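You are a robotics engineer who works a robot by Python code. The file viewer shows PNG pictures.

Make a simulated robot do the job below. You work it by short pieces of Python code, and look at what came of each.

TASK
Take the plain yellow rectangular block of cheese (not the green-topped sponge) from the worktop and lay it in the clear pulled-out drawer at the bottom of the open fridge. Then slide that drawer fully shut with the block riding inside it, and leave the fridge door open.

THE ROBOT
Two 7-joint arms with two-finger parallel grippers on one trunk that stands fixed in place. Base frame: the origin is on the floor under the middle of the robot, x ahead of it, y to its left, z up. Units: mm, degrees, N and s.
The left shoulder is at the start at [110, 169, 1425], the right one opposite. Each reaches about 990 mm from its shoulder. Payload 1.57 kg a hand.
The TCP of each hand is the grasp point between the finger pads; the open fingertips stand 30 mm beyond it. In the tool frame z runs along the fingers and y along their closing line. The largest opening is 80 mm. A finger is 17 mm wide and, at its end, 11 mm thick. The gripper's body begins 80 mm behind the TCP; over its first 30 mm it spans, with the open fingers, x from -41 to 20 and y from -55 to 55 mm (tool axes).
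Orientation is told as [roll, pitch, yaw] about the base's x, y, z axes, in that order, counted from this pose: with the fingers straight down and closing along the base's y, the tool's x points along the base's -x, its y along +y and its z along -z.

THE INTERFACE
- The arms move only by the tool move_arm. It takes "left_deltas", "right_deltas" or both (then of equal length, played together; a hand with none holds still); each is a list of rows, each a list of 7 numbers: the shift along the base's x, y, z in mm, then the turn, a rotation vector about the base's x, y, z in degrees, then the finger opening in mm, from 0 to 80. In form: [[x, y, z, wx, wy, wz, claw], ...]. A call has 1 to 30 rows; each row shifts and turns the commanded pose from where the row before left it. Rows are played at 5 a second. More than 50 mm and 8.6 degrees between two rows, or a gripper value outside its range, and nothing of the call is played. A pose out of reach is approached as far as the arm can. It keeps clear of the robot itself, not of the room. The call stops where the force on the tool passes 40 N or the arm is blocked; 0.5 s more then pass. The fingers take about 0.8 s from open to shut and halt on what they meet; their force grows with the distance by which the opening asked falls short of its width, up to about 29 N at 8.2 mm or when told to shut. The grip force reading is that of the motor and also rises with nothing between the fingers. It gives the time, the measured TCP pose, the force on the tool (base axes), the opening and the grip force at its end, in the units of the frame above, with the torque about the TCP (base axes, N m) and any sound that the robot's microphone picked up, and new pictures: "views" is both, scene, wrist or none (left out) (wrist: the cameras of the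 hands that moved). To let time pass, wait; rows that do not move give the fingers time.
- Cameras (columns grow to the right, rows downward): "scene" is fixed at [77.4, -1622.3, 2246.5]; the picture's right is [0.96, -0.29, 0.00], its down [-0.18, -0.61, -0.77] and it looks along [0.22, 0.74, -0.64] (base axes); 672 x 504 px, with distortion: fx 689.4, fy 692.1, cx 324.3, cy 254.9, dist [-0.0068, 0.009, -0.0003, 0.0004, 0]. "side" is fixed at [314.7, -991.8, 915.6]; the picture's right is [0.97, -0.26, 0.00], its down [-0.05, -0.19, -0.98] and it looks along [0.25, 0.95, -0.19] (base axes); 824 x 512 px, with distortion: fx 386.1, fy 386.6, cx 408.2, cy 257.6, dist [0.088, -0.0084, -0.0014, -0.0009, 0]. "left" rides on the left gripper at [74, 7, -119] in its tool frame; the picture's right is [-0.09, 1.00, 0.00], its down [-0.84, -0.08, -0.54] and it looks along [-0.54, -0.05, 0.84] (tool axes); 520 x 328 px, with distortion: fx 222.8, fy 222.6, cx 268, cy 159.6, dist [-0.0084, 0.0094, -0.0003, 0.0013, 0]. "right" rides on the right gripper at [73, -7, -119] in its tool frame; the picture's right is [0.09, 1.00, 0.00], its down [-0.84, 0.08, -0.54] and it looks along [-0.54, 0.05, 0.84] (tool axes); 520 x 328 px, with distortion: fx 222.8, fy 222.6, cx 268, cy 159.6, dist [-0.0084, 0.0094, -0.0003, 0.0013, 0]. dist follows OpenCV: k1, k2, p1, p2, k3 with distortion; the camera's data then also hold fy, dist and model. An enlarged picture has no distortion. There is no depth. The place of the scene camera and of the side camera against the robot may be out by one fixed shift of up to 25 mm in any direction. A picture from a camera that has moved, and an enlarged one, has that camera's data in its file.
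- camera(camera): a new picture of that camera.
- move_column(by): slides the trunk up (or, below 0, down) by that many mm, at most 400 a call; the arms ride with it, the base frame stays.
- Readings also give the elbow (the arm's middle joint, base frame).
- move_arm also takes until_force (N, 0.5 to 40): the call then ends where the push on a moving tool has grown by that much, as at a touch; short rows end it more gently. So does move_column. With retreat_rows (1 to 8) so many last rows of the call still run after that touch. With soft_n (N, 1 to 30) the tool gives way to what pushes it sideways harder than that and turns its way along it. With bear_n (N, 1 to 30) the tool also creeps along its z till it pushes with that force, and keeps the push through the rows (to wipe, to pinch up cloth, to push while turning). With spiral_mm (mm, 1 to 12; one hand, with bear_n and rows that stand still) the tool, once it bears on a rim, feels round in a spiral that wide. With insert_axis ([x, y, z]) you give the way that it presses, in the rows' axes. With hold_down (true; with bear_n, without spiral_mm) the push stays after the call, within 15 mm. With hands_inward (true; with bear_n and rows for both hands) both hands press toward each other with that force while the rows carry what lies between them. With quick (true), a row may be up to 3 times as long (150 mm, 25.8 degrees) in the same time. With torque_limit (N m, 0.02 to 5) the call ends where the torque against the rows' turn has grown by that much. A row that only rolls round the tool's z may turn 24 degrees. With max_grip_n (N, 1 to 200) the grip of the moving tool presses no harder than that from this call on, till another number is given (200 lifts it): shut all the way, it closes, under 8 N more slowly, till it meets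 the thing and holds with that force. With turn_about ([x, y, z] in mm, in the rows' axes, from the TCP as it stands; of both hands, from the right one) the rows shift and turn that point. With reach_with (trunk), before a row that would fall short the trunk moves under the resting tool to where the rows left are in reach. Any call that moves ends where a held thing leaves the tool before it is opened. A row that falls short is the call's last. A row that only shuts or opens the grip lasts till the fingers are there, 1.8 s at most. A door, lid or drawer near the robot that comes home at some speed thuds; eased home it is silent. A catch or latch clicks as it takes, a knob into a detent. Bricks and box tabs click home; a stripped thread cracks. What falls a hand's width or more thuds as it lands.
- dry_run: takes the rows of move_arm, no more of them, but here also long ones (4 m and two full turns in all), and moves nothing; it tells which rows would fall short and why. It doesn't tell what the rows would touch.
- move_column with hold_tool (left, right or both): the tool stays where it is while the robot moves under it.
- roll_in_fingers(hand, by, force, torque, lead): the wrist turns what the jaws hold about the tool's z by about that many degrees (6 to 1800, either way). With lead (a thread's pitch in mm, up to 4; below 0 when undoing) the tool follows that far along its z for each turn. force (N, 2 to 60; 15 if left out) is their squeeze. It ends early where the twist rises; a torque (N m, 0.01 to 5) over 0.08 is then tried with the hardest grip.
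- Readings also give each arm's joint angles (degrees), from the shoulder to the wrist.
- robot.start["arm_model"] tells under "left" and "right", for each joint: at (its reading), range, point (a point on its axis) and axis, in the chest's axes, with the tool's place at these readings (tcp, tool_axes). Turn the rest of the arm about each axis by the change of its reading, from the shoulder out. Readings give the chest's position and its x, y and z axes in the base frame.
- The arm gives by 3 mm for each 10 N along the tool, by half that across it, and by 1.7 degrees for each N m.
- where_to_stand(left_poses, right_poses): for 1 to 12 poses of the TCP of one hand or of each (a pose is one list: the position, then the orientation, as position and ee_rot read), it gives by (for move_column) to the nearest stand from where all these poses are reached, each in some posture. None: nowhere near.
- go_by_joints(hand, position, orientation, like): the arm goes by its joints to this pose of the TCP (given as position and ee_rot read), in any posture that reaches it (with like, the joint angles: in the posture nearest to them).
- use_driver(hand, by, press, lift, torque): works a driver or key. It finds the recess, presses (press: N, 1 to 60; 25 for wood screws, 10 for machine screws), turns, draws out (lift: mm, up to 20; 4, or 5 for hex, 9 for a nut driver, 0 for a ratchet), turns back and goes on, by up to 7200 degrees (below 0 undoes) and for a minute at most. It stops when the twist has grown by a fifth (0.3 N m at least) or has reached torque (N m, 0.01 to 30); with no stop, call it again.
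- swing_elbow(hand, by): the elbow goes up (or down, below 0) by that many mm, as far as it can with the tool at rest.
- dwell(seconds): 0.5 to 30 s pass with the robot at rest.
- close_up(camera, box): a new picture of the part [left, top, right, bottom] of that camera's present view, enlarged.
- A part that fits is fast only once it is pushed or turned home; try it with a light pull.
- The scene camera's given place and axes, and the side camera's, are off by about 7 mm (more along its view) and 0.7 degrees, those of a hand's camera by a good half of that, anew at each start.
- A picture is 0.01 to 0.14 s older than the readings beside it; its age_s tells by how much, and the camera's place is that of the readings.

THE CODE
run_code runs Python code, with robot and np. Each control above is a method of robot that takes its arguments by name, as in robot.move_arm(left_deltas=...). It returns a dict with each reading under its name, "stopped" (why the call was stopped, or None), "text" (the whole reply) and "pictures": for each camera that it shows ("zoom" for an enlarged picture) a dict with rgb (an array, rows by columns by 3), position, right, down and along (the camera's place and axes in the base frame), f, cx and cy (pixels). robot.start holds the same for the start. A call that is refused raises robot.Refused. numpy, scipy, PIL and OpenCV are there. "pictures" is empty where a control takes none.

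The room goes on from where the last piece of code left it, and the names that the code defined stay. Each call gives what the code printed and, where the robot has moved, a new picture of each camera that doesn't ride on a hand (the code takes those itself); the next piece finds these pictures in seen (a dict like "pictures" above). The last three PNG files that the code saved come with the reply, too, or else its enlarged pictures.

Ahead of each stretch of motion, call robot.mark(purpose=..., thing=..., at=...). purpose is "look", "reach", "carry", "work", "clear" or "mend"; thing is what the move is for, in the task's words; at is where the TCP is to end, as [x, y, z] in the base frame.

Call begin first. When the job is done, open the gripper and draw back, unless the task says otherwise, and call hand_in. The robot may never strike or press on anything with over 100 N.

Request:
begin()

```text
The code runs in /workdir/runs/start0.
time_s: 0.0
left_position: [613.1, 364.8, 1156.9]
left_ee_rot: [0.1, 0.1, 0.0]
left_contact_force: [-0.1, 0.3, -0.4]
left_moment: [-0.04, 0.02, -0.02]
left_gripper_width: 79.9
left_finger_force: 0.0
left_joint angles: [71.7, 36.4, -31.3, 5.3, 19.4, -39.6, -0.8]
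left_elbow: [419.6, 359.7, 1373.6]
right_position: [707.7, -180.2, 1104.9]
right_ee_rot: [0.0, 0.0, 0.0]
right_contact_force: [-0.2, 1.0, -0.8]
right_moment: [0.02, 0.01, -0.01]
right_gripper_width: 79.9
right_finger_force: 0.0
right_joint angles: [23.2, 31.1, -14.8, 6.8, 1.9, -39.9, 7.4]
right_elbow: [515.5, -207.6, 1321.9]
trunk travel left (down, up): [-738.0, 152.0]
chest position: [4.3, 1.2, 1339.5]
chest axes: [[1.0, 0.0004, -0.0033], [-0.0004, 1.0, -0.0006], [0.0033, 0.0006, 1.0]]
at 0 s; pictures: scene, side
```

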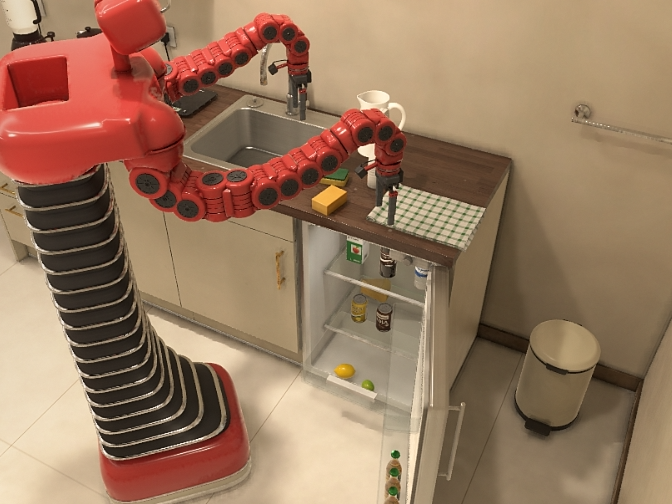

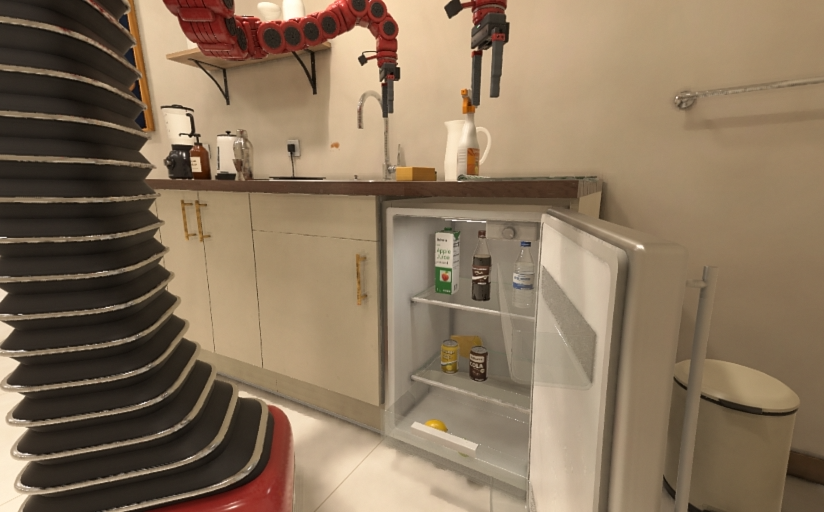

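```python
from PIL import Image
import cv2
print(robot.start.keys())
print(robot.start['arm_model'])
def save(p,name,s=1):
    im=Image.fromarray(p['rgb'])
    if s!=1: im=im.resize((int(im.width*s),int(im.height*s)),Image.LANCZOS)
    im.save(name)
P={}
for c in ['scene','side','left','right']:
    r=robot.camera(camera=c); P[c]=r['pictures'][c]
    print(c,{k:v for k,v in P[c].items() if k!='rgb'})
r=robot.close_up(camera='scene',box=[280,290,470,450]); Z1=r['pictures']['zoom']; print({k:v for k,v in Z1.items() if k!='rgb'}, Z1['rgb'].shape)
r=robot.close_up(camera='side',box=[370,370,560,512]); Z2=r['pictures']['zoom']
save(Z1,'z1.png');save(Z2,'z2.png');save(P['right'],'r.png',2)
```

```text
dict_keys(['stopped', 'text', 'time_s', 'left_position', 'left_ee_rot', 'left_contact_force', 'left_moment', 'left_gripper_width', 'left_finger_force', 'left_joint angles', 'left_elbow', 'right_position', 'right_ee_rot', 'right_contact_force', 'right_moment', 'right_gripper_width', 'right_finger_force', 'right_joint angles', 'right_elbow', 'trunk travel left (down, up)', 'chest position', 'chest axes', 'pictures', 'arm_model'])
{'left': {'at': [71.73, 36.36, -31.32, 5.33, 19.39, -39.59, -0.76], 'range': [[-141.0, 141.0], [-24.0, 37.0], [-36.0, 36.0], [-17.0, 37.0], [-164.0, 164.0], [-39.0, 39.0], [-172.0, 172.0]], 'point': [[105.2, 168.5, 86.0], [133.7, 253.3, -62.3], [193.6, 339.7, -27.1], [412.3, 360.1, 37.8], [462.6, 360.8, 65.8], [603.8, 362.8, 37.7], [604.2, 362.8, -22.3]], 'axis': [[-0.0033, -0.0006, 1.0], [2.8488, -0.9404, 0.009], [-0.2114, -0.6223, 1.8889], [0.6975, -3.7635, -1.1618], [-0.8736, -0.0117, -0.4865], [0.0409, -2.9997, -0.0012], [-0.0057, -0.0005, 1.0]], 'slides': [False, False, False, False, False, False, False], 'tcp': [605.1, 362.9, -177.3], 'tool_axes': [[-1.0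, -0.0004, -0.0057], [-0.0004, 1.0, 0.0005], [0.0057, 0.0005, -1.0]]}, 'right': {'at': [23.19, 31.07, -14.83, 6.79, 1.91, -39.93, 7.41], 'range': [[-141.0, 141.0], [-24.0, 37.0], [-36.0, 36.0], [-17.0, 37.0], [-164.0, 164.0], [-39.0, 39.0], [-172.0, 172.0]], 'point': [[105.2, -170.2, 85.8], [179.9, -201.9, -75.2], [289.6, -232.8, -68.5], [510.3, -206.5, -16.5], [559.7, -200.2, 12.4], [699.7, -182.0, -14.0], [700.0, -181.9, -74.0]], 'axis': [[0.0033, 0.0006, -1.0], [-1.1815, -2.7575, -0.0056], [0.1095, -0.0429, -1.9965], [0.4478, -3.9733, 0.1099], [0.8578, 0.1106, 0.5019], [0.3857, -2.9751, -0.0038], [0.0059, 0.002, -1.0]], 'slides': [False, False, False, False, False, False, False], 'tcp': [701.0, -181.5, -229.0], 'tool_axes': [[-1.0, 0.0004, -0.0059], [0.0004, 1.0, 0.002], [0.0059, 0.002, -1.0]]}}
scene {'position': array([   77.4, -1622.3,  2246.5]), 'right': array([ 0.9573, -0.289 ,  0.    ]), 'down': array([-0.1844, -0.6109, -0.7699]), 'along': array([ 0.2225,  0.7371, -0.6381]), 'f': 689.4, 'cx': 324.3, 'cy': 254.9, 'fy': 692.1, 'dist': array([-0.0068,  0.009 , -0.0003,  0.0004,  0.    ]), 'model': 'radial', 'age_s': 0.066}
side {'position': array([ 314.7, -991.8,  915.6]), 'right': array([ 0.9662, -0.2577,  0.    ]), 'down': array([-0.0499, -0.1873, -0.981 ]), 'along': array([ 0.2528,  0.9479, -0.1938]), 'f': 386.1, 'cx': 408.2, 'cy': 257.6, 'fy': 386.6, 'dist': array([ 0.088 , -0.0084, -0.0014, -0.0009,  0.    ]), 'model': 'radial', 'age_s': 0.086}
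left {'position': array([ 540.3,  370. , 1276.7]), 'right': array([ 9.040e-02,  9.959e-01, -1.000e-04]), 'down': array([ 0.8372, -0.076 ,  0.5415]), 'along': array([ 0.5393, -0.0491, -0.8407]), 'f': 222.8, 'cx': 268.0, 'cy': 159.6, 'fy': 222.6, 'dist': array([-0.0084,  0.0094, -0.0003,  0.0013,  0.    ]), 'model': 'radial', 'age_s': 0.053}
right {'position': array([ 634.7, -187.8, 1225.9]), 'right': array([-9.240e-02,  9.958e-01,  8.000e-04]), 'down': array([0.8371, 0.0772, 0.5416]), 'along': array([ 0.5392,  0.0507, -0.8407]), 'f': 222.8, 'cx': 268.0, 'cy': 159.6, 'fy': 222.6, 'dist': array([-0.0084,  0.0094, -0.0003,  0.0013,  0.    ]), 'model': 'radial', 'age_s': 0.027}
{'position': array([   77.4, -1622.3,  2246.5]), 'right': array([ 0.9573, -0.289 ,  0.    ]), 'down': array([-0.1844, -0.6109, -0.7699]), 'along': array([ 0.2225,  0.7371, -0.6381]), 'f': 2184.2, 'cx': 175.3, 'cy': -110.8, 'age_s': 0.066} (506, 672, 3)
at 0 s; pictures: z1.png, z2.png, r.png
```

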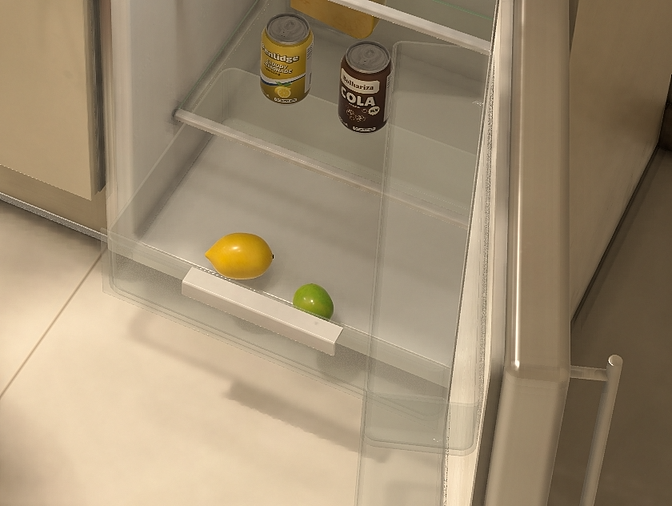

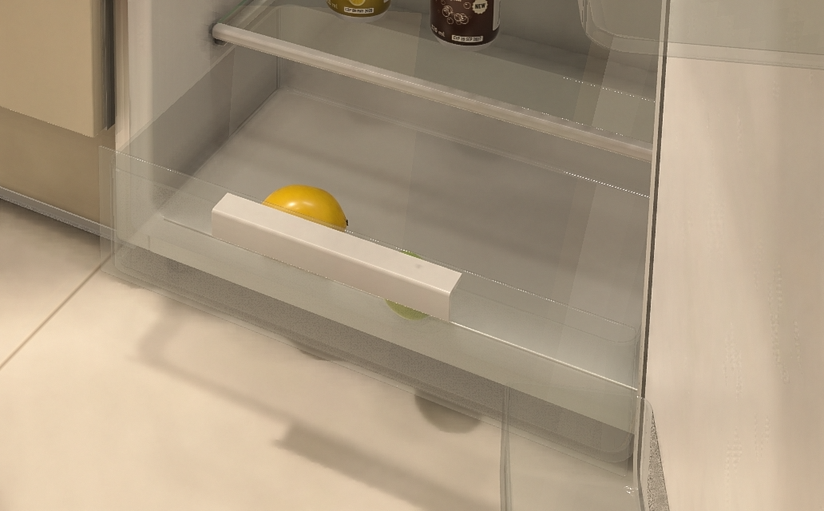

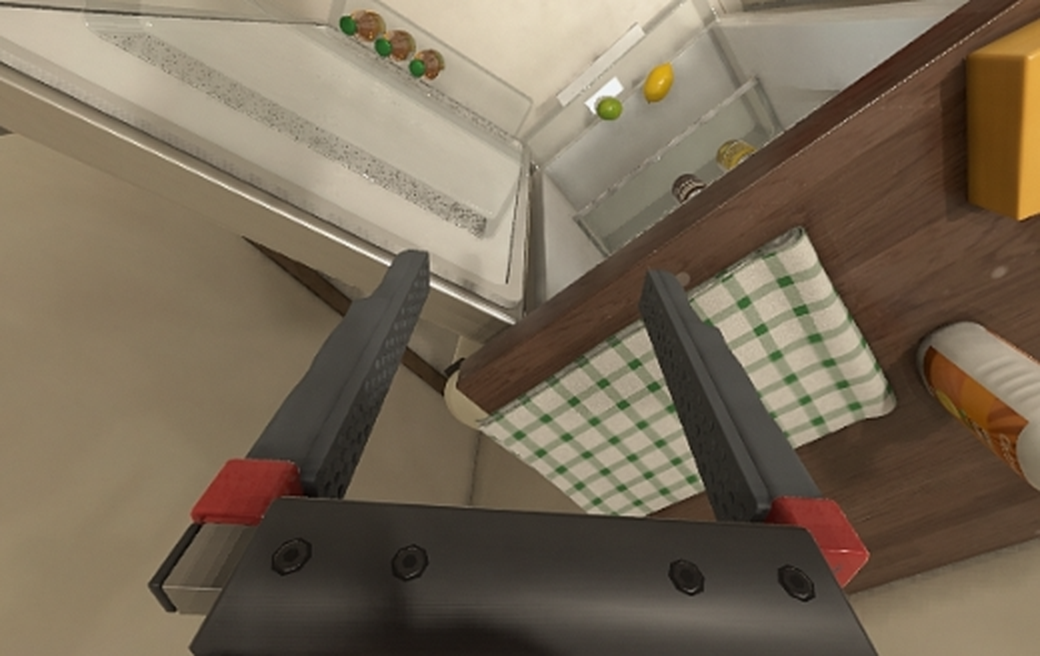

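```python
r=robot.close_up(camera='scene',box=[290,150,400,232]); Z3=r['pictures']['zoom']
r=robot.close_up(camera='side',box=[370,130,500,210]); Z4=r['pictures']['zoom']
save(Z3,'z3.png');save(Z4,'z4.png');save(P['left'],'l.png',2)
```

```text
at 0 s; pictures: z3.png, z4.png, l.png
```

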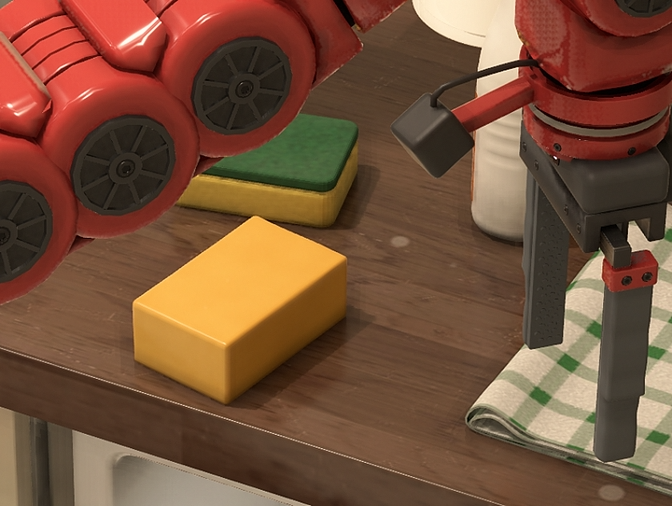

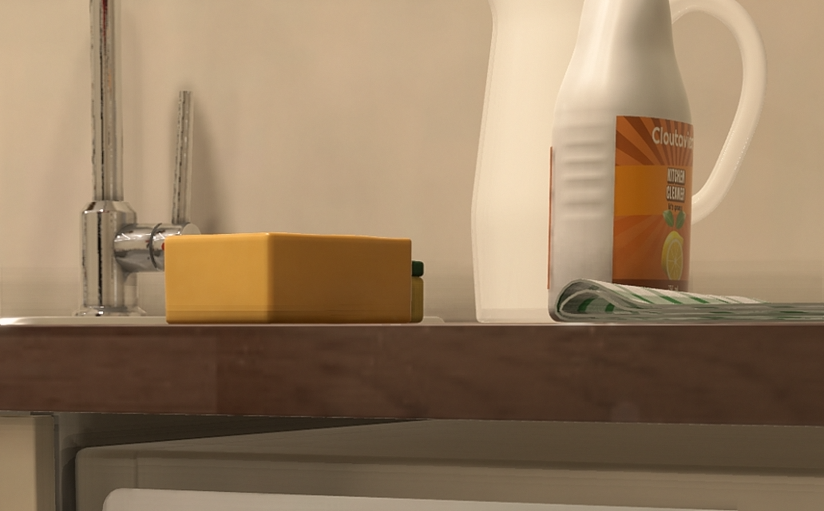

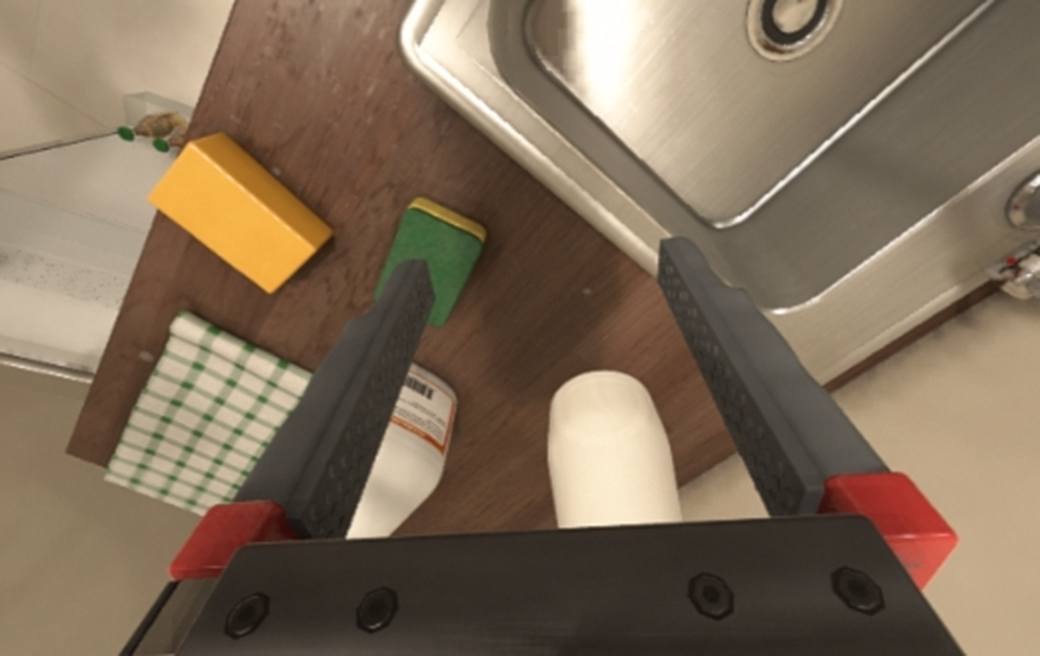

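```python
def ray(p,u,v):
    fy=p.get('fy',p['f'])
    if 'dist' in p and p['dist'] is not None:
        K=np.array([[p['f'],0,p['cx']],[0,fy,p['cy']],[0,0,1.]])
        x,y=cv2.undistortPoints(np.array([[[u,v]]],float),K,np.array(p['dist'],float))[0,0]
    else:
        x=(u-p['cx'])/p['f']; y=(v-p['cy'])/fy
    d=x*np.array(p['right'])+y*np.array(p['down'])+np.array(p['along'])
    return np.array(p['position'],float),d/np.linalg.norm(d)
def proj(p,X):
    X=np.atleast_2d(np.array(X,float))-p['position']
    c=np.stack([X@p['right'],X@p['down'],X@p['along']],1)
    fy=p.get('fy',p['f'])
    K=np.array([[p['f'],0,p['cx']],[0,fy,p['cy']],[0,0,1.]])
    d=np.array(p['dist'],float) if 'dist' in p else np.zeros(5)
    return cv2.projectPoints(c,np.zeros(3),np.zeros(3),K,d)[0][:,0]
def tri(obs):
    A=np.zeros((3,3));b=np.zeros(3);R=[]
    for p,u,v in obs:
        o,d=ray(p,u,v);M=np.eye(3)-np.outer(d,d);A+=M;b+=M@o;R.append((o,M))
    X=np.linalg.solve(A,b)
    return X.round(1),[round(float(np.linalg.norm(M@(X-o))),1) for o,M in R]
def onz(p,u,v,z):
    o,d=ray(p,u,v);return (o+d*(z-o[2])/d[2]).round(1)
r=robot.close_up(camera='left',box=[50,50,210,165]); Z5=r['pictures']['zoom']
r=robot.close_up(camera='right',box=[240,0,420,140]); Z6=r['pictures']['zoom']
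r=robot.close_up(camera='right',box=[360,0,520,130]); Z7=r['pictures']['zoom']
save(Z5,'z5.png',2);save(Z6,'z6.png',2);save(Z7,'z7.png',2)
print(Z5['rgb'].shape)
```

```text
(327, 520, 3)
at 0 s; pictures: z5.png, z6.png, z7.png
```

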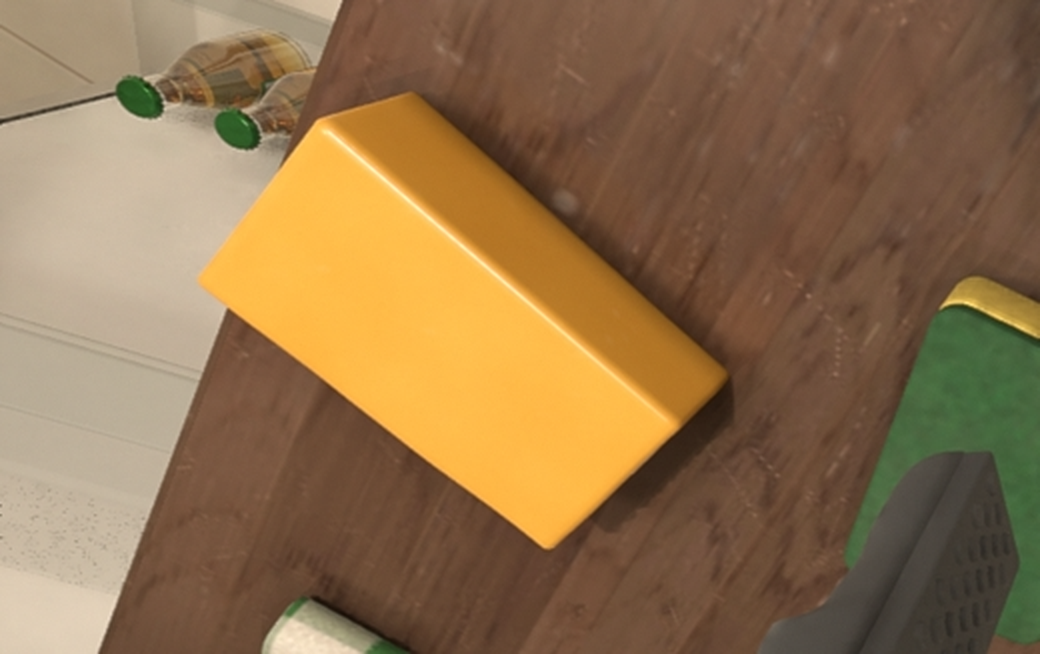

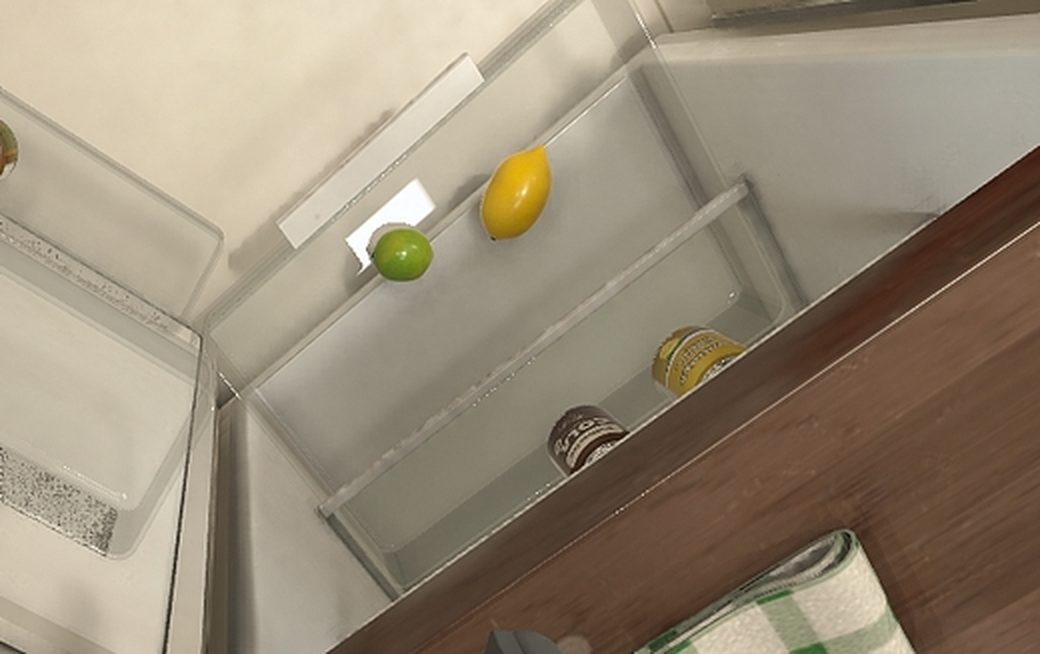

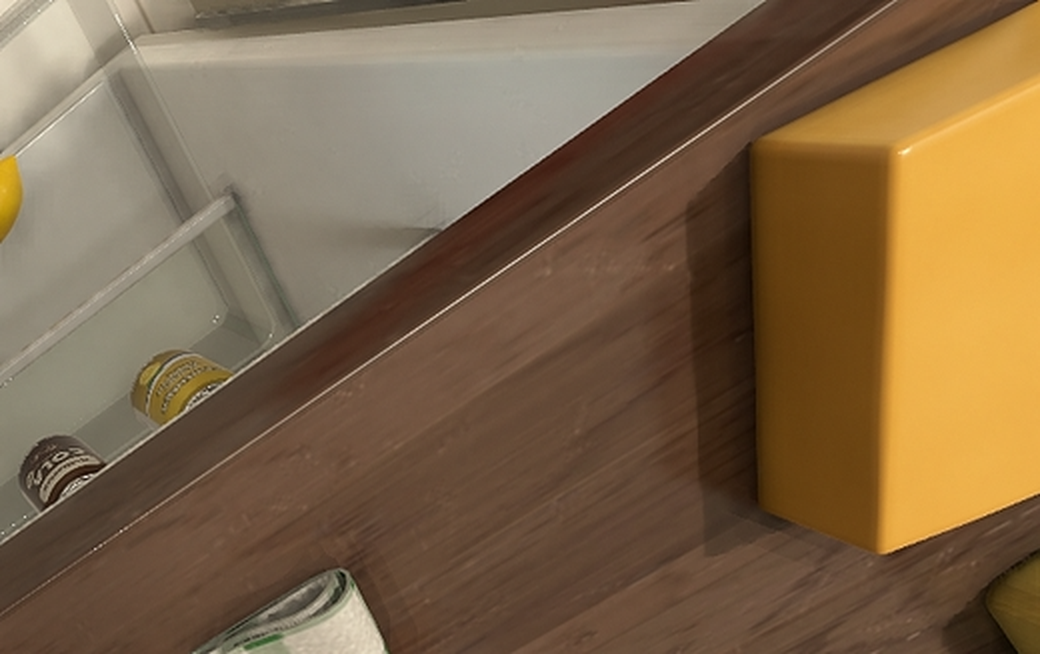

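```python
def h(p,x,y,s=2): return (p,(x+.5)/s-.5,(y+.5)/s-.5)
pts={
'A':[(Z3,133,301),h(Z5,320,120),(Z4,165,237)],
'B':[(Z3,227,346),h(Z5,198,281),(Z4,270,232),h(Z7,897,150)],
'C':[(Z3,347,257),h(Z5,549,550),(Z4,411,238),h(Z7,882,555)],
'D':[(Z3,255,216),h(Z5,679,427)],
'A_':[(Z3,135,360),h(Z5,413,92),(Z4,167,323)],
'B_':[(Z3,227,404),(Z4,271,324),h(Z7,752,142)],
'C_':[(Z3,346,315),(Z4,411,322),h(Z7,760,505)],
'lime':[(Z1,313,302),(Z2,408,290),h(Z6,402,253)],
'lemon':[(Z1,240,256),(Z2,304,215),h(Z6,516,193)],
'hL_front':[(Z1,182,282),(Z2,212,207),h(Z6,467,53)],
'hR_front':[(Z1,334,342),(Z2,450,290),h(Z6,277,222)],
'hL_back':[(Z1,193,267),(Z2,228,194),h(Z6,485,80)],
'hR_back':[(Z1,343,327),(Z2,461,273),h(Z6,296,249)],
'shelfL':[(Z1,177,114),(Z2,214,30),h(Z6,745,186)],
}
for k,o in pts.items(): print(k,*tri(o))
print('hand only')
print(tri([h(Z5,198,281),h(Z7,897,150)]),tri([h(Z5,549,550),h(Z7,882,555)]))
for k in ['B','C','lime','lemon','hL_front','hR_front']:
    print(k,tri([o for o in pts[k] if o[0] is Z3 or o[0] is Z4 or o[0] is Z1 or o[0] is Z2]))
```

```text
A [575.6 138.1 960.1] [9.5, 6.9, 7.2]
B [613.7  80.5 956. ] [15.1, 2.9, 1.8, 13.6]
C [698.5 137.5 956.8] [15.7, 2.3, 2.6, 14.0]
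D [656.1 194.6 969. ] [4.9, 4.9]
A_ [576.1 136.8 921.6] [9.9, 7.0, 7.5]
B_ [614.1  84.5 914.7] [14.8, 0.7, 14.2]
C_ [699.  140.5 916.3] [15.4, 1.1, 14.4]
lime [754.4  -2.2 119.1] [15.7, 9.1, 10.5]
lemon [692.7  91.5 130.6] [14.0, 5.0, 9.9]
hL_front [590.    8.8 210. ] [13.1, 3.3, 12.4]
hR_front [ 729.2 -132.9  215.3] [11.6, 5.8, 9.2]
hL_back [608.4  28.1 207.2] [12.9, 4.4, 11.1]
hR_back [ 748.2 -112.9  211.5] [12.0, 6.2, 10.5]
shelfL [662.2 266.9 219.1] [14.9, 3.7, 13.2]
hand only
(array([620.2,  71.8, 949.8]), [2.8, 2.8]) (array([706.1, 129.3, 949.4]), [1.9, 1.9])
B (array([612.4,  98.9, 954.7]), [5.7, 5.7])
C (array([698.7, 158.1, 954.8]), [6.1, 6.1])
lime (array([774.2,  56.3,  62.5]), [6.4, 6.4])
lemon (array([698.6, 122.6, 104.1]), [7.8, 7.8])
hL_front (array([592.8,  39.9, 184.6]), [5.0, 5.0])
hR_front (array([ 737.9, -103. ,  186.1]), [5.8, 5.8])
at 0 s; pictures: none, as the robot has not moved
```

```python
r=robot.close_up(camera='side',box=[360,10,520,130]); Z8=r['pictures']['zoom']
r=robot.close_up(camera='scene',box=[260,50,360,130]); Z9=r['pictures']['zoom']
r=robot.close_up(camera='scene',box=[340,160,440,235]); Z10=r['pictures']['zoom']
def mark(p,X,name,s=2):
    im=cv2.resize(p['rgb'],None,fx=s,fy=s,interpolation=cv2.INTER_CUBIC).copy()
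    for i,(u,v) in enumerate(proj(p,X)):
        if abs(u)<5000 and abs(v)<5000:
            c=(int(round((u+.5)*s-.5)),int(round((v+.5)*s-.5)))
            cv2.circle(im,c,3,(0,255,255),-1); cv2.putText(im,str(i),(c[0]+4,c[1]-4),0,.5,(0,0,255),1)
    Image.fromarray(im).save(name)
tips=[]
for T in [robot.start['left_position'],robot.start['right_position']]:
    for sy in (-1,1):
        tips.append(np.array(T)+[0,45.5*sy,-30])
mark(Z8,tips,'a.png',1.5);mark(Z9,tips,'b.png',1.5);mark(Z10,tips,'c.png',1.5)
```

```text
at 0 s; pictures: a.png, b.png, c.png
```

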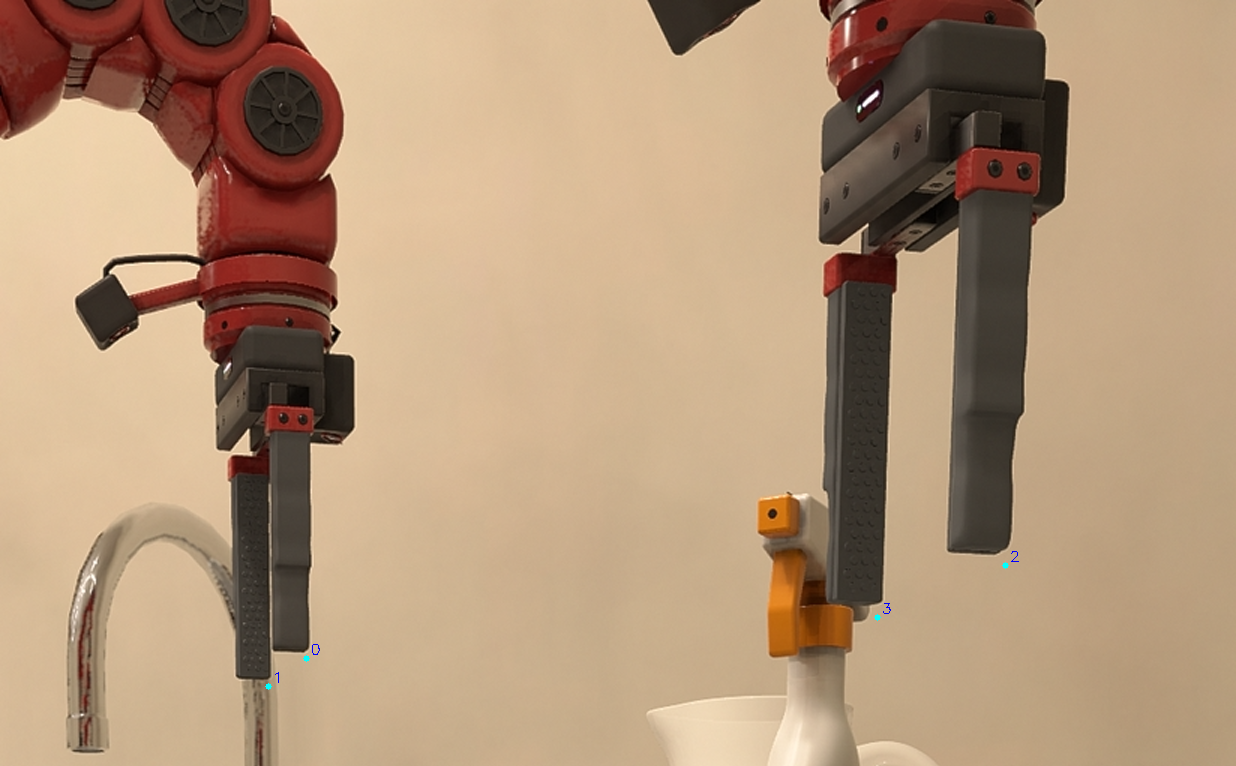

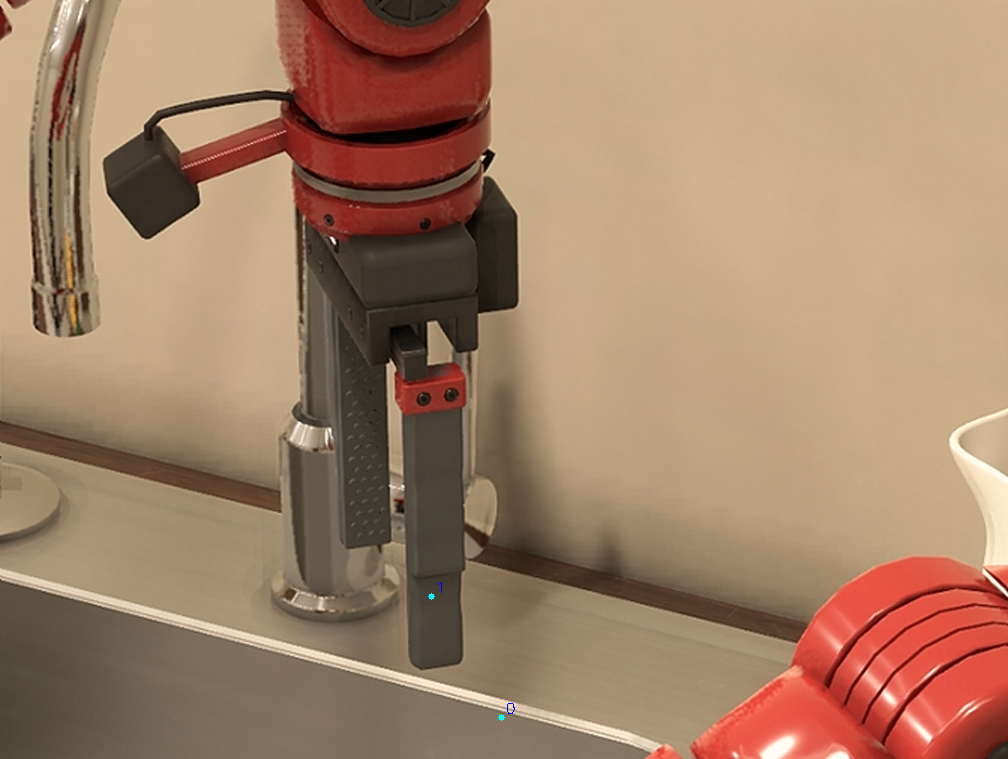

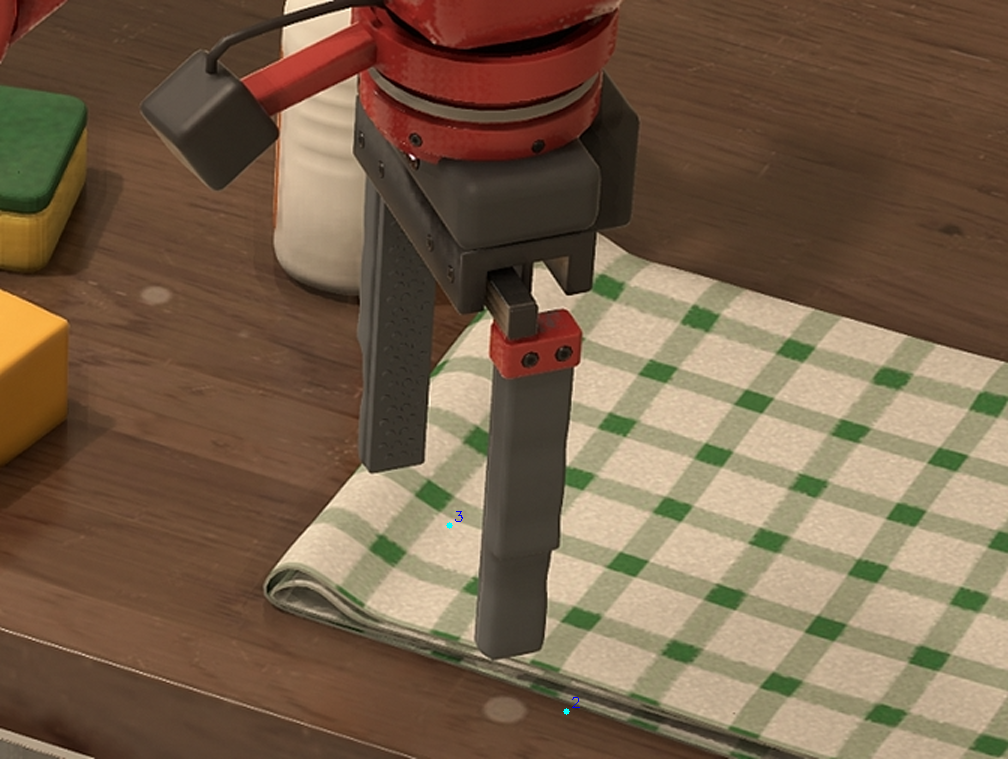

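```python
from scipy.optimize import least_squares
from scipy.spatial.transform import Rotation as Rot
camof={}
for n,zs in {'scene':[Z1,Z3,Z9,Z10,P['scene']],'side':[Z2,Z4,Z8,P['side']],'left':[Z5,P['left']],'right':[Z6,Z7,P['right']]}.items():
    for z in zs: camof[id(z)]=n
TL=np.array(robot.start['left_position']);TR=np.array(robot.start['right_position'])
known=[(TL+[0,-50,-30],[h(Z8,291,651,1.5),h(Z9,438,666,1.5)]),(TL+[0,40,-30],[h(Z8,252,678,1.5),h(Z9,369,546,1.5)]),
(TR+[0,-50,-30],[h(Z8,978,552,1.5),h(Z10,514,656,1.5)]),(TR+[0,40,-30],[h(Z8,856,603,1.5),h(Z10,398,468,1.5)])]
pts['spot1']=[h(Z10,156,295,1.5),h(P['right'],999,273)]
pts['spot2']=[h(Z10,505,709,1.5),h(P['right'],683,278),h(P['left'],146,356)]
pts['cap1']=[h(Z5,140,96),h(P['right'],348,25)]
pts['cap2']=[h(Z5,238,129),h(P['right'],383,47)]
cams=['scene','side','left','right']
def corr(p,x,n=None):
    n=n or camof[id(p)];i=cams.index(n);q=dict(p)
    R=Rot.from_rotvec(np.radians(x[3+6*i+3:3+6*i+6])).as_matrix()
    q['position']=np.array(p['position'])+x[3+6*i:3+6*i+3]+(x[:3] if i<2 else 0)
    for k in ['right','down','along']: q[k]=R@np.array(p[k])
    return q
def BA():
    names=list(pts)
    x0=np.concatenate([np.zeros(27)]+[tri(pts[k])[0] for k in names])
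    def res(x):
        r=list(x[:3]/13)
        for i in range(4):
            r+=list(x[3+6*i:6+6*i]/(5 if i<2 else 2.3))+list(x[6+6*i:9+6*i]/(.42 if i<2 else .25))
        def e(X,o):
            q=corr(o[0],x);oo,d=ray(q,o[1],o[2]);v=X-oo;w=v-d*(v@d);return list(w/(0.7+np.linalg.norm(v)/1500))
        for X,ob in known:
            for o in ob: r+=e(X,o)
        for j,k in enumerate(names):
            for o in pts[k]: r+=e(x[27+3*j:30+3*j],o)
        return np.array(r)
    s=least_squares(res,x0,loss='soft_l1',f_scale=2)
    print(s.cost,s.x[:3].round(1)); print(s.x[3:27].reshape(4,6).round(2))
    return s.x[:27]
XC=BA()
def ctri(obs): return tri([(corr(o[0],XC),o[1],o[2]) for o in obs])
for k,o in pts.items(): print(k,*ctri(o))
r=robot.close_up(camera='scene',box=[270,200,520,504]); Z11=r['pictures']['zoom'];camof[id(Z11)]='scene'
r=robot.close_up(camera='side',box=[360,180,740,512]); Z12=r['pictures']['zoom'];camof[id(Z12)]='side'
r=robot.close_up(camera='right',box=[0,0,300,190]); Z13=r['pictures']['zoom'];camof[id(Z13)]='right'
save(Z11,'a.png',2);save(Z12,'b.png',2);save(Z13,'c.png',2)
```

```text
11.610687564855155 [ 4.  -6.5 -6.5]
[[ 0.08  2.26 -2.34 -0.19  0.21 -0.58]
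 [ 0.51 -3.3   1.35  0.06  0.13 -0.06]
 [ 0.45 -0.26 -0.93  0.09 -0.15  0.15]
 [-2.23 -0.51  1.25 -0.1   0.11  0.02]]
A [583.9 124.8 949.2] [0.3, 0.1, 0.3]
B [619.5  72.5 949.2] [0.8, 0.2, 0.5, 0.6]
C [705.2 130.4 949.1] [0.7, 0.4, 0.5, 0.3]
D [670.4 182.8 948.4] [0.5, 0.5]
A_ [584.4 124.6 910.6] [0.4, 0.2, 0.4]
B_ [619.9  73.5 909.8] [0.5, 0.4, 0.1]
C_ [704.9 129.7 910.6] [0.2, 0.3, 0.2]
lime [760.6  -7.8 103.1] [4.2, 2.9, 1.5]
lemon [698.3  85.6 116.8] [2.2, 2.9, 1.7]
hL_front [594.6   1.9 198.4] [1.5, 1.2, 1.2]
hR_front [ 734.7 -139.7  200.4] [0.3, 0.3, 0.5]
hL_back [613.2  21.3 195.3] [0.8, 0.3, 0.5]
hR_back [ 754.1 -119.4  196.2] [0.1, 0.7, 0.7]
shelfL [667.9 259.8 208.7] [0.8, 0.9, 0.3]
spot1 [759.4 195.5 904.7] [0.4, 0.4]
spot2 [785.2 -57.2 909.7] [0.3, 0.3, 0.5]
cap1 [ 649.5 -540.5  234.6] [0.4, 0.4]
cap2 [ 679.1 -478.9  234.3] [0.1, 0.1]
at 0 s; pictures: a.png, b.png, c.png
```

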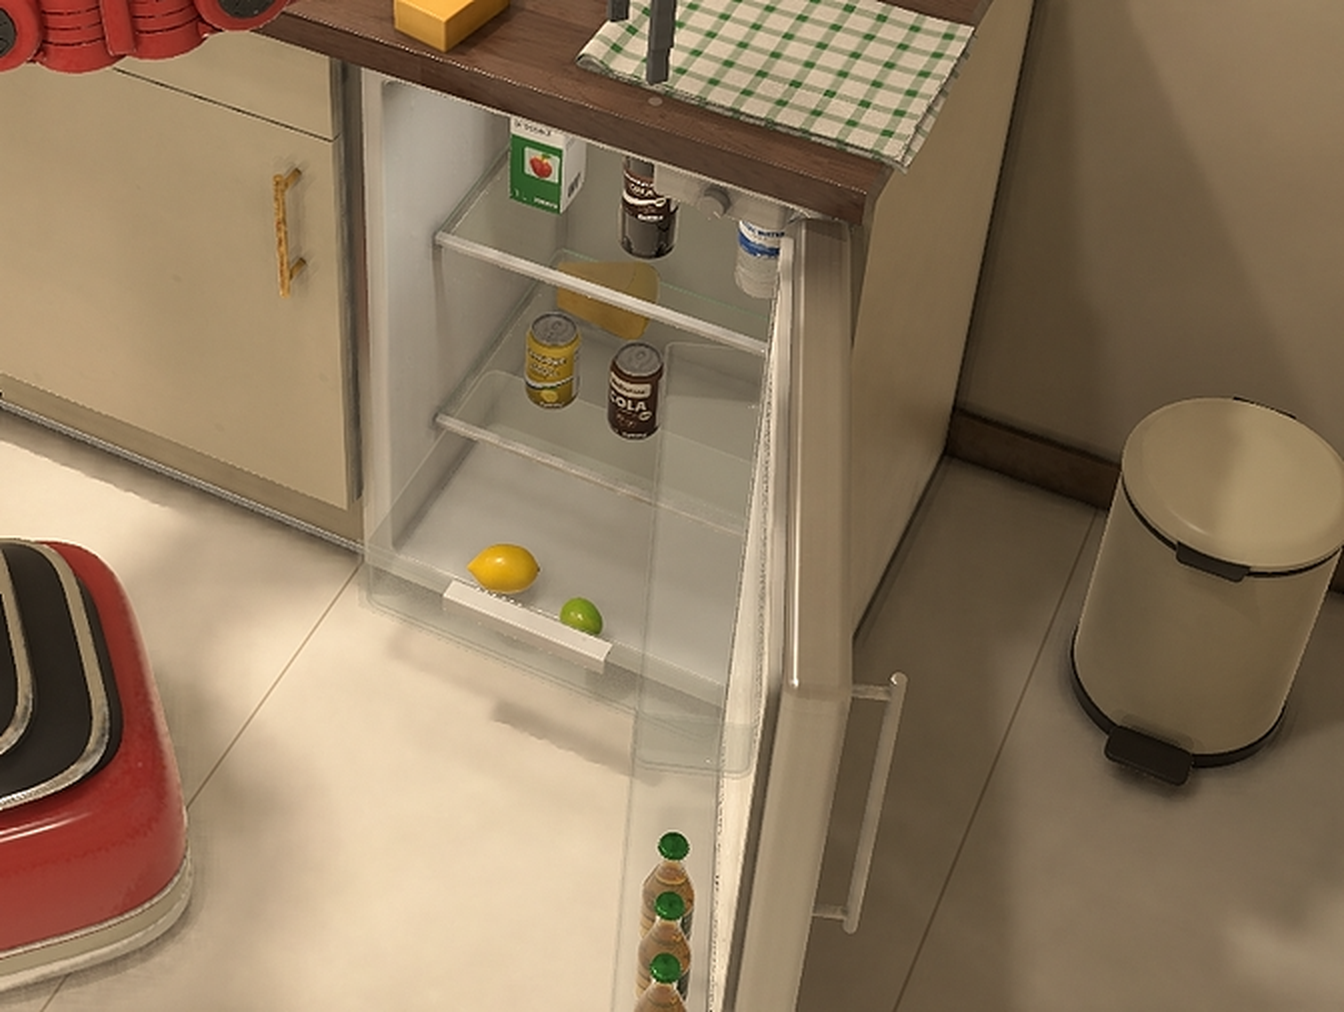

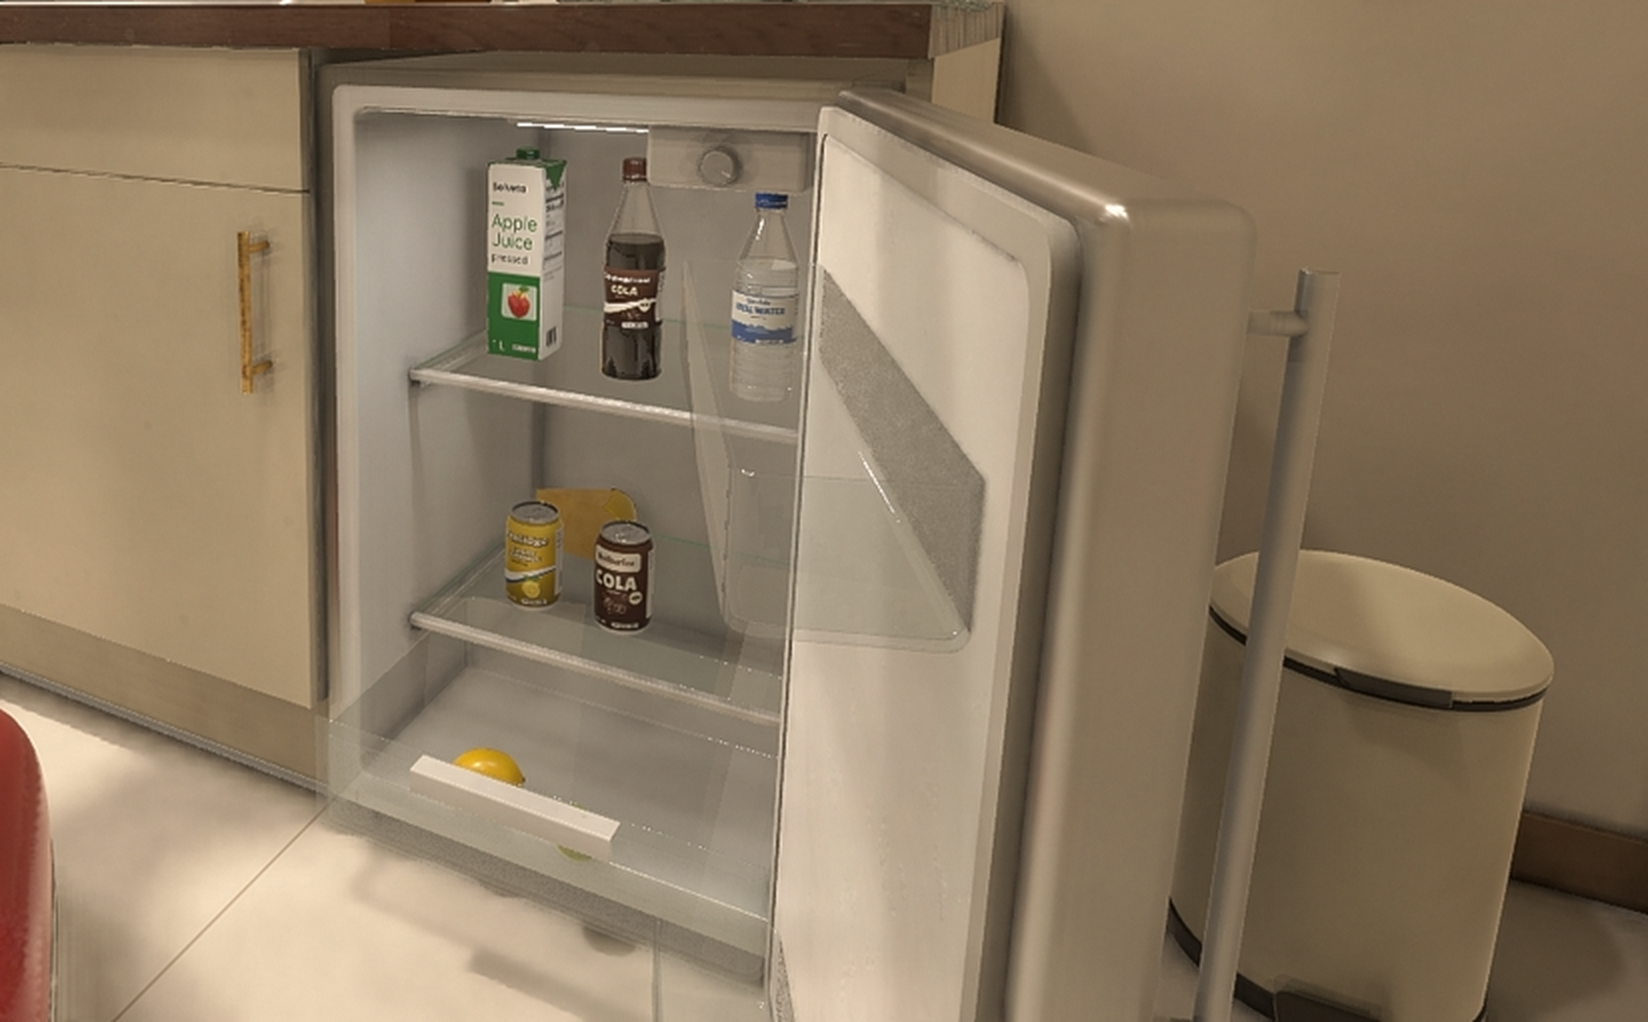

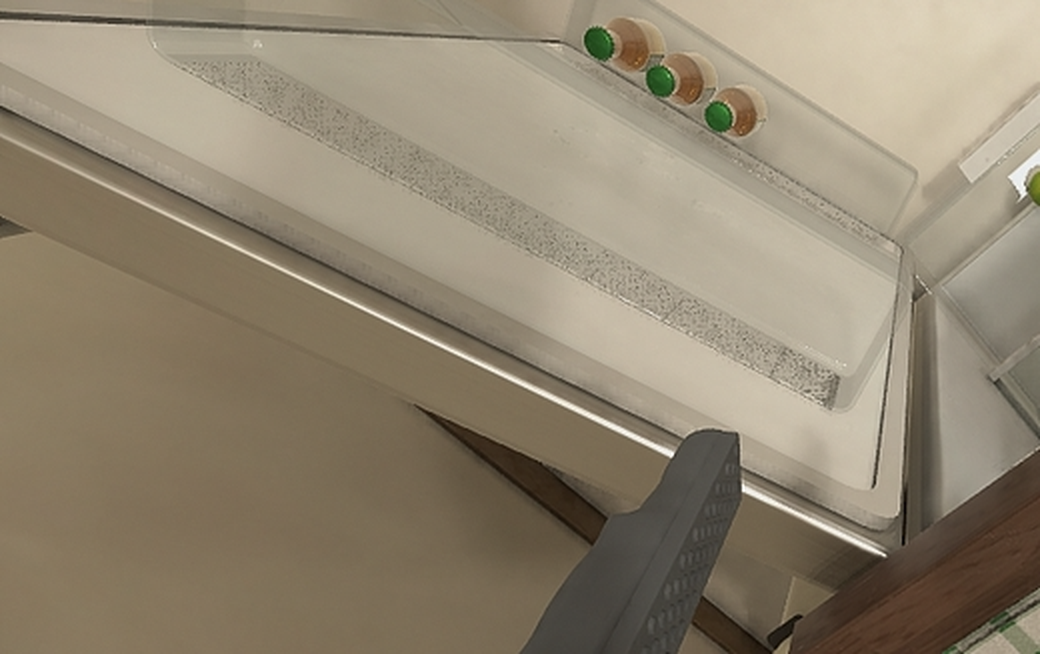

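```python
th=np.radians(44.8); nD=np.array([np.cos(th),np.sin(th),0]); nS=np.array([np.sin(th),-np.cos(th),0])
def F(X): X=np.array(X,float); return np.array([X@nD,X@nS,X[2]]).round(1)
def W(d,s,z): return d*nD+s*nS+np.array([0,0,z])
def cz(o,z): return onz(corr(o[0],XC),o[1],o[2],z)
for k,o in pts.items(): print(k,F(ctri(o)[0]))
print('worktop edge',F(cz(h(Z10,0,630,1.5),909)),F(cz(h(Z10,400,757,1.5),909)),F(cz(h(Z7,890,2),909)),F(cz(h(Z7,0,610),909)), F(cz(h(Z11,868,197),909)))
more={'upshelfL':[h(Z11,438,238),h(Z12,413,375)],
'upbin':[h(Z11,667,345),h(Z12,684,260)],
'drawerFLtop':[(Z1,101,228),(Z2,100,147)],
'drawerFLbot':[(Z1,103,292),(Z2,102,265)],
'doortop':[h(Z11,795,685),h(Z12,1116,211)],
'shelfR':[h(Z6,322,513)],
}
for k,o in more.items():
    if len(o)>1:
        X,e=ctri(o);print(k,X,F(X),e)
print('shelfR',F(cz(h(Z6,322,513),209)))
print('drawer FR top',F(cz(h(Z6,204,325),197)), 'lowbin', F(cz(h(Z6,223,233),160)),cz(h(Z6,223,233),160))
r=robot.close_up(camera='scene',box=[335,365,447,449]); Z14=r['pictures']['zoom'];camof[id(Z14)]='scene'
r=robot.close_up(camera='right',box=[245,10,345,110]); Z15=r['pictures']['zoom'];camof[id(Z15)]='right'
r=robot.close_up(camera='side',box=[430,420,560,512]); Z16=r['pictures']['zoom'];camof[id(Z16)]='side'
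save(Z14,'a.png',2);save(Z15,'b.png',2.5);save(Z16,'c.png',2)
```

```text
A [502.3 322.9 949.2]
B [490.7 385.1 949.2]
C [592.3 404.4 949.1]
D [604.5 342.7 948.4]
A_ [502.5 323.4 910.6]
B_ [491.7 384.6 909.8]
C_ [591.6 404.7 910.6]
lime [534.2 541.5 103.1]
lemon [555.8 431.3 116.8]
hL_front [423.2 417.6 198.4]
hR_front [422.9 616.8 200.4]
hL_back [450.1 417.  195.3]
hR_back [451.  616.1 196.2]
shelfL [657.  286.3 208.7]
spot1 [676.6 396.4 904.7]
spot2 [516.8 593.9 909.7]
cap1 [ 80.  841.2 234.6]
cap2 [144.4 818.3 234.3]
worktop edge [480.5 436.  909. ] [479.9 574.7 909. ] [481.7 352.9 909. ] [481.8 589.5 909. ] [476.9 817.7 909. ]
upshelfL [668.6 259.8 503.5] [657.5 286.8 503.5] [0.5, 0.5]
upbin [ 756.2 -188.1  720.4] [404.  666.3 720.4] [0.5, 0.5]
drawerFLtop [524.9 113.5 195.9] [452.4 289.3 195.9] [0.2, 0.2]
drawerFLbot [521.5  98.8  93.2] [439.7 297.4  93.2] [0.9, 0.9]
doortop [ 657.5 -672.   840.8] [ -7.  940.1 840.8] [1.2, 1.2]
shelfR [660.1 744.8 209. ]
drawer FR top [447.7 722.5 197. ] lowbin [402.3 662.1 160. ] [ 752.  -186.3  160. ]
at 0 s; pictures: a.png, b.png, c.png
```

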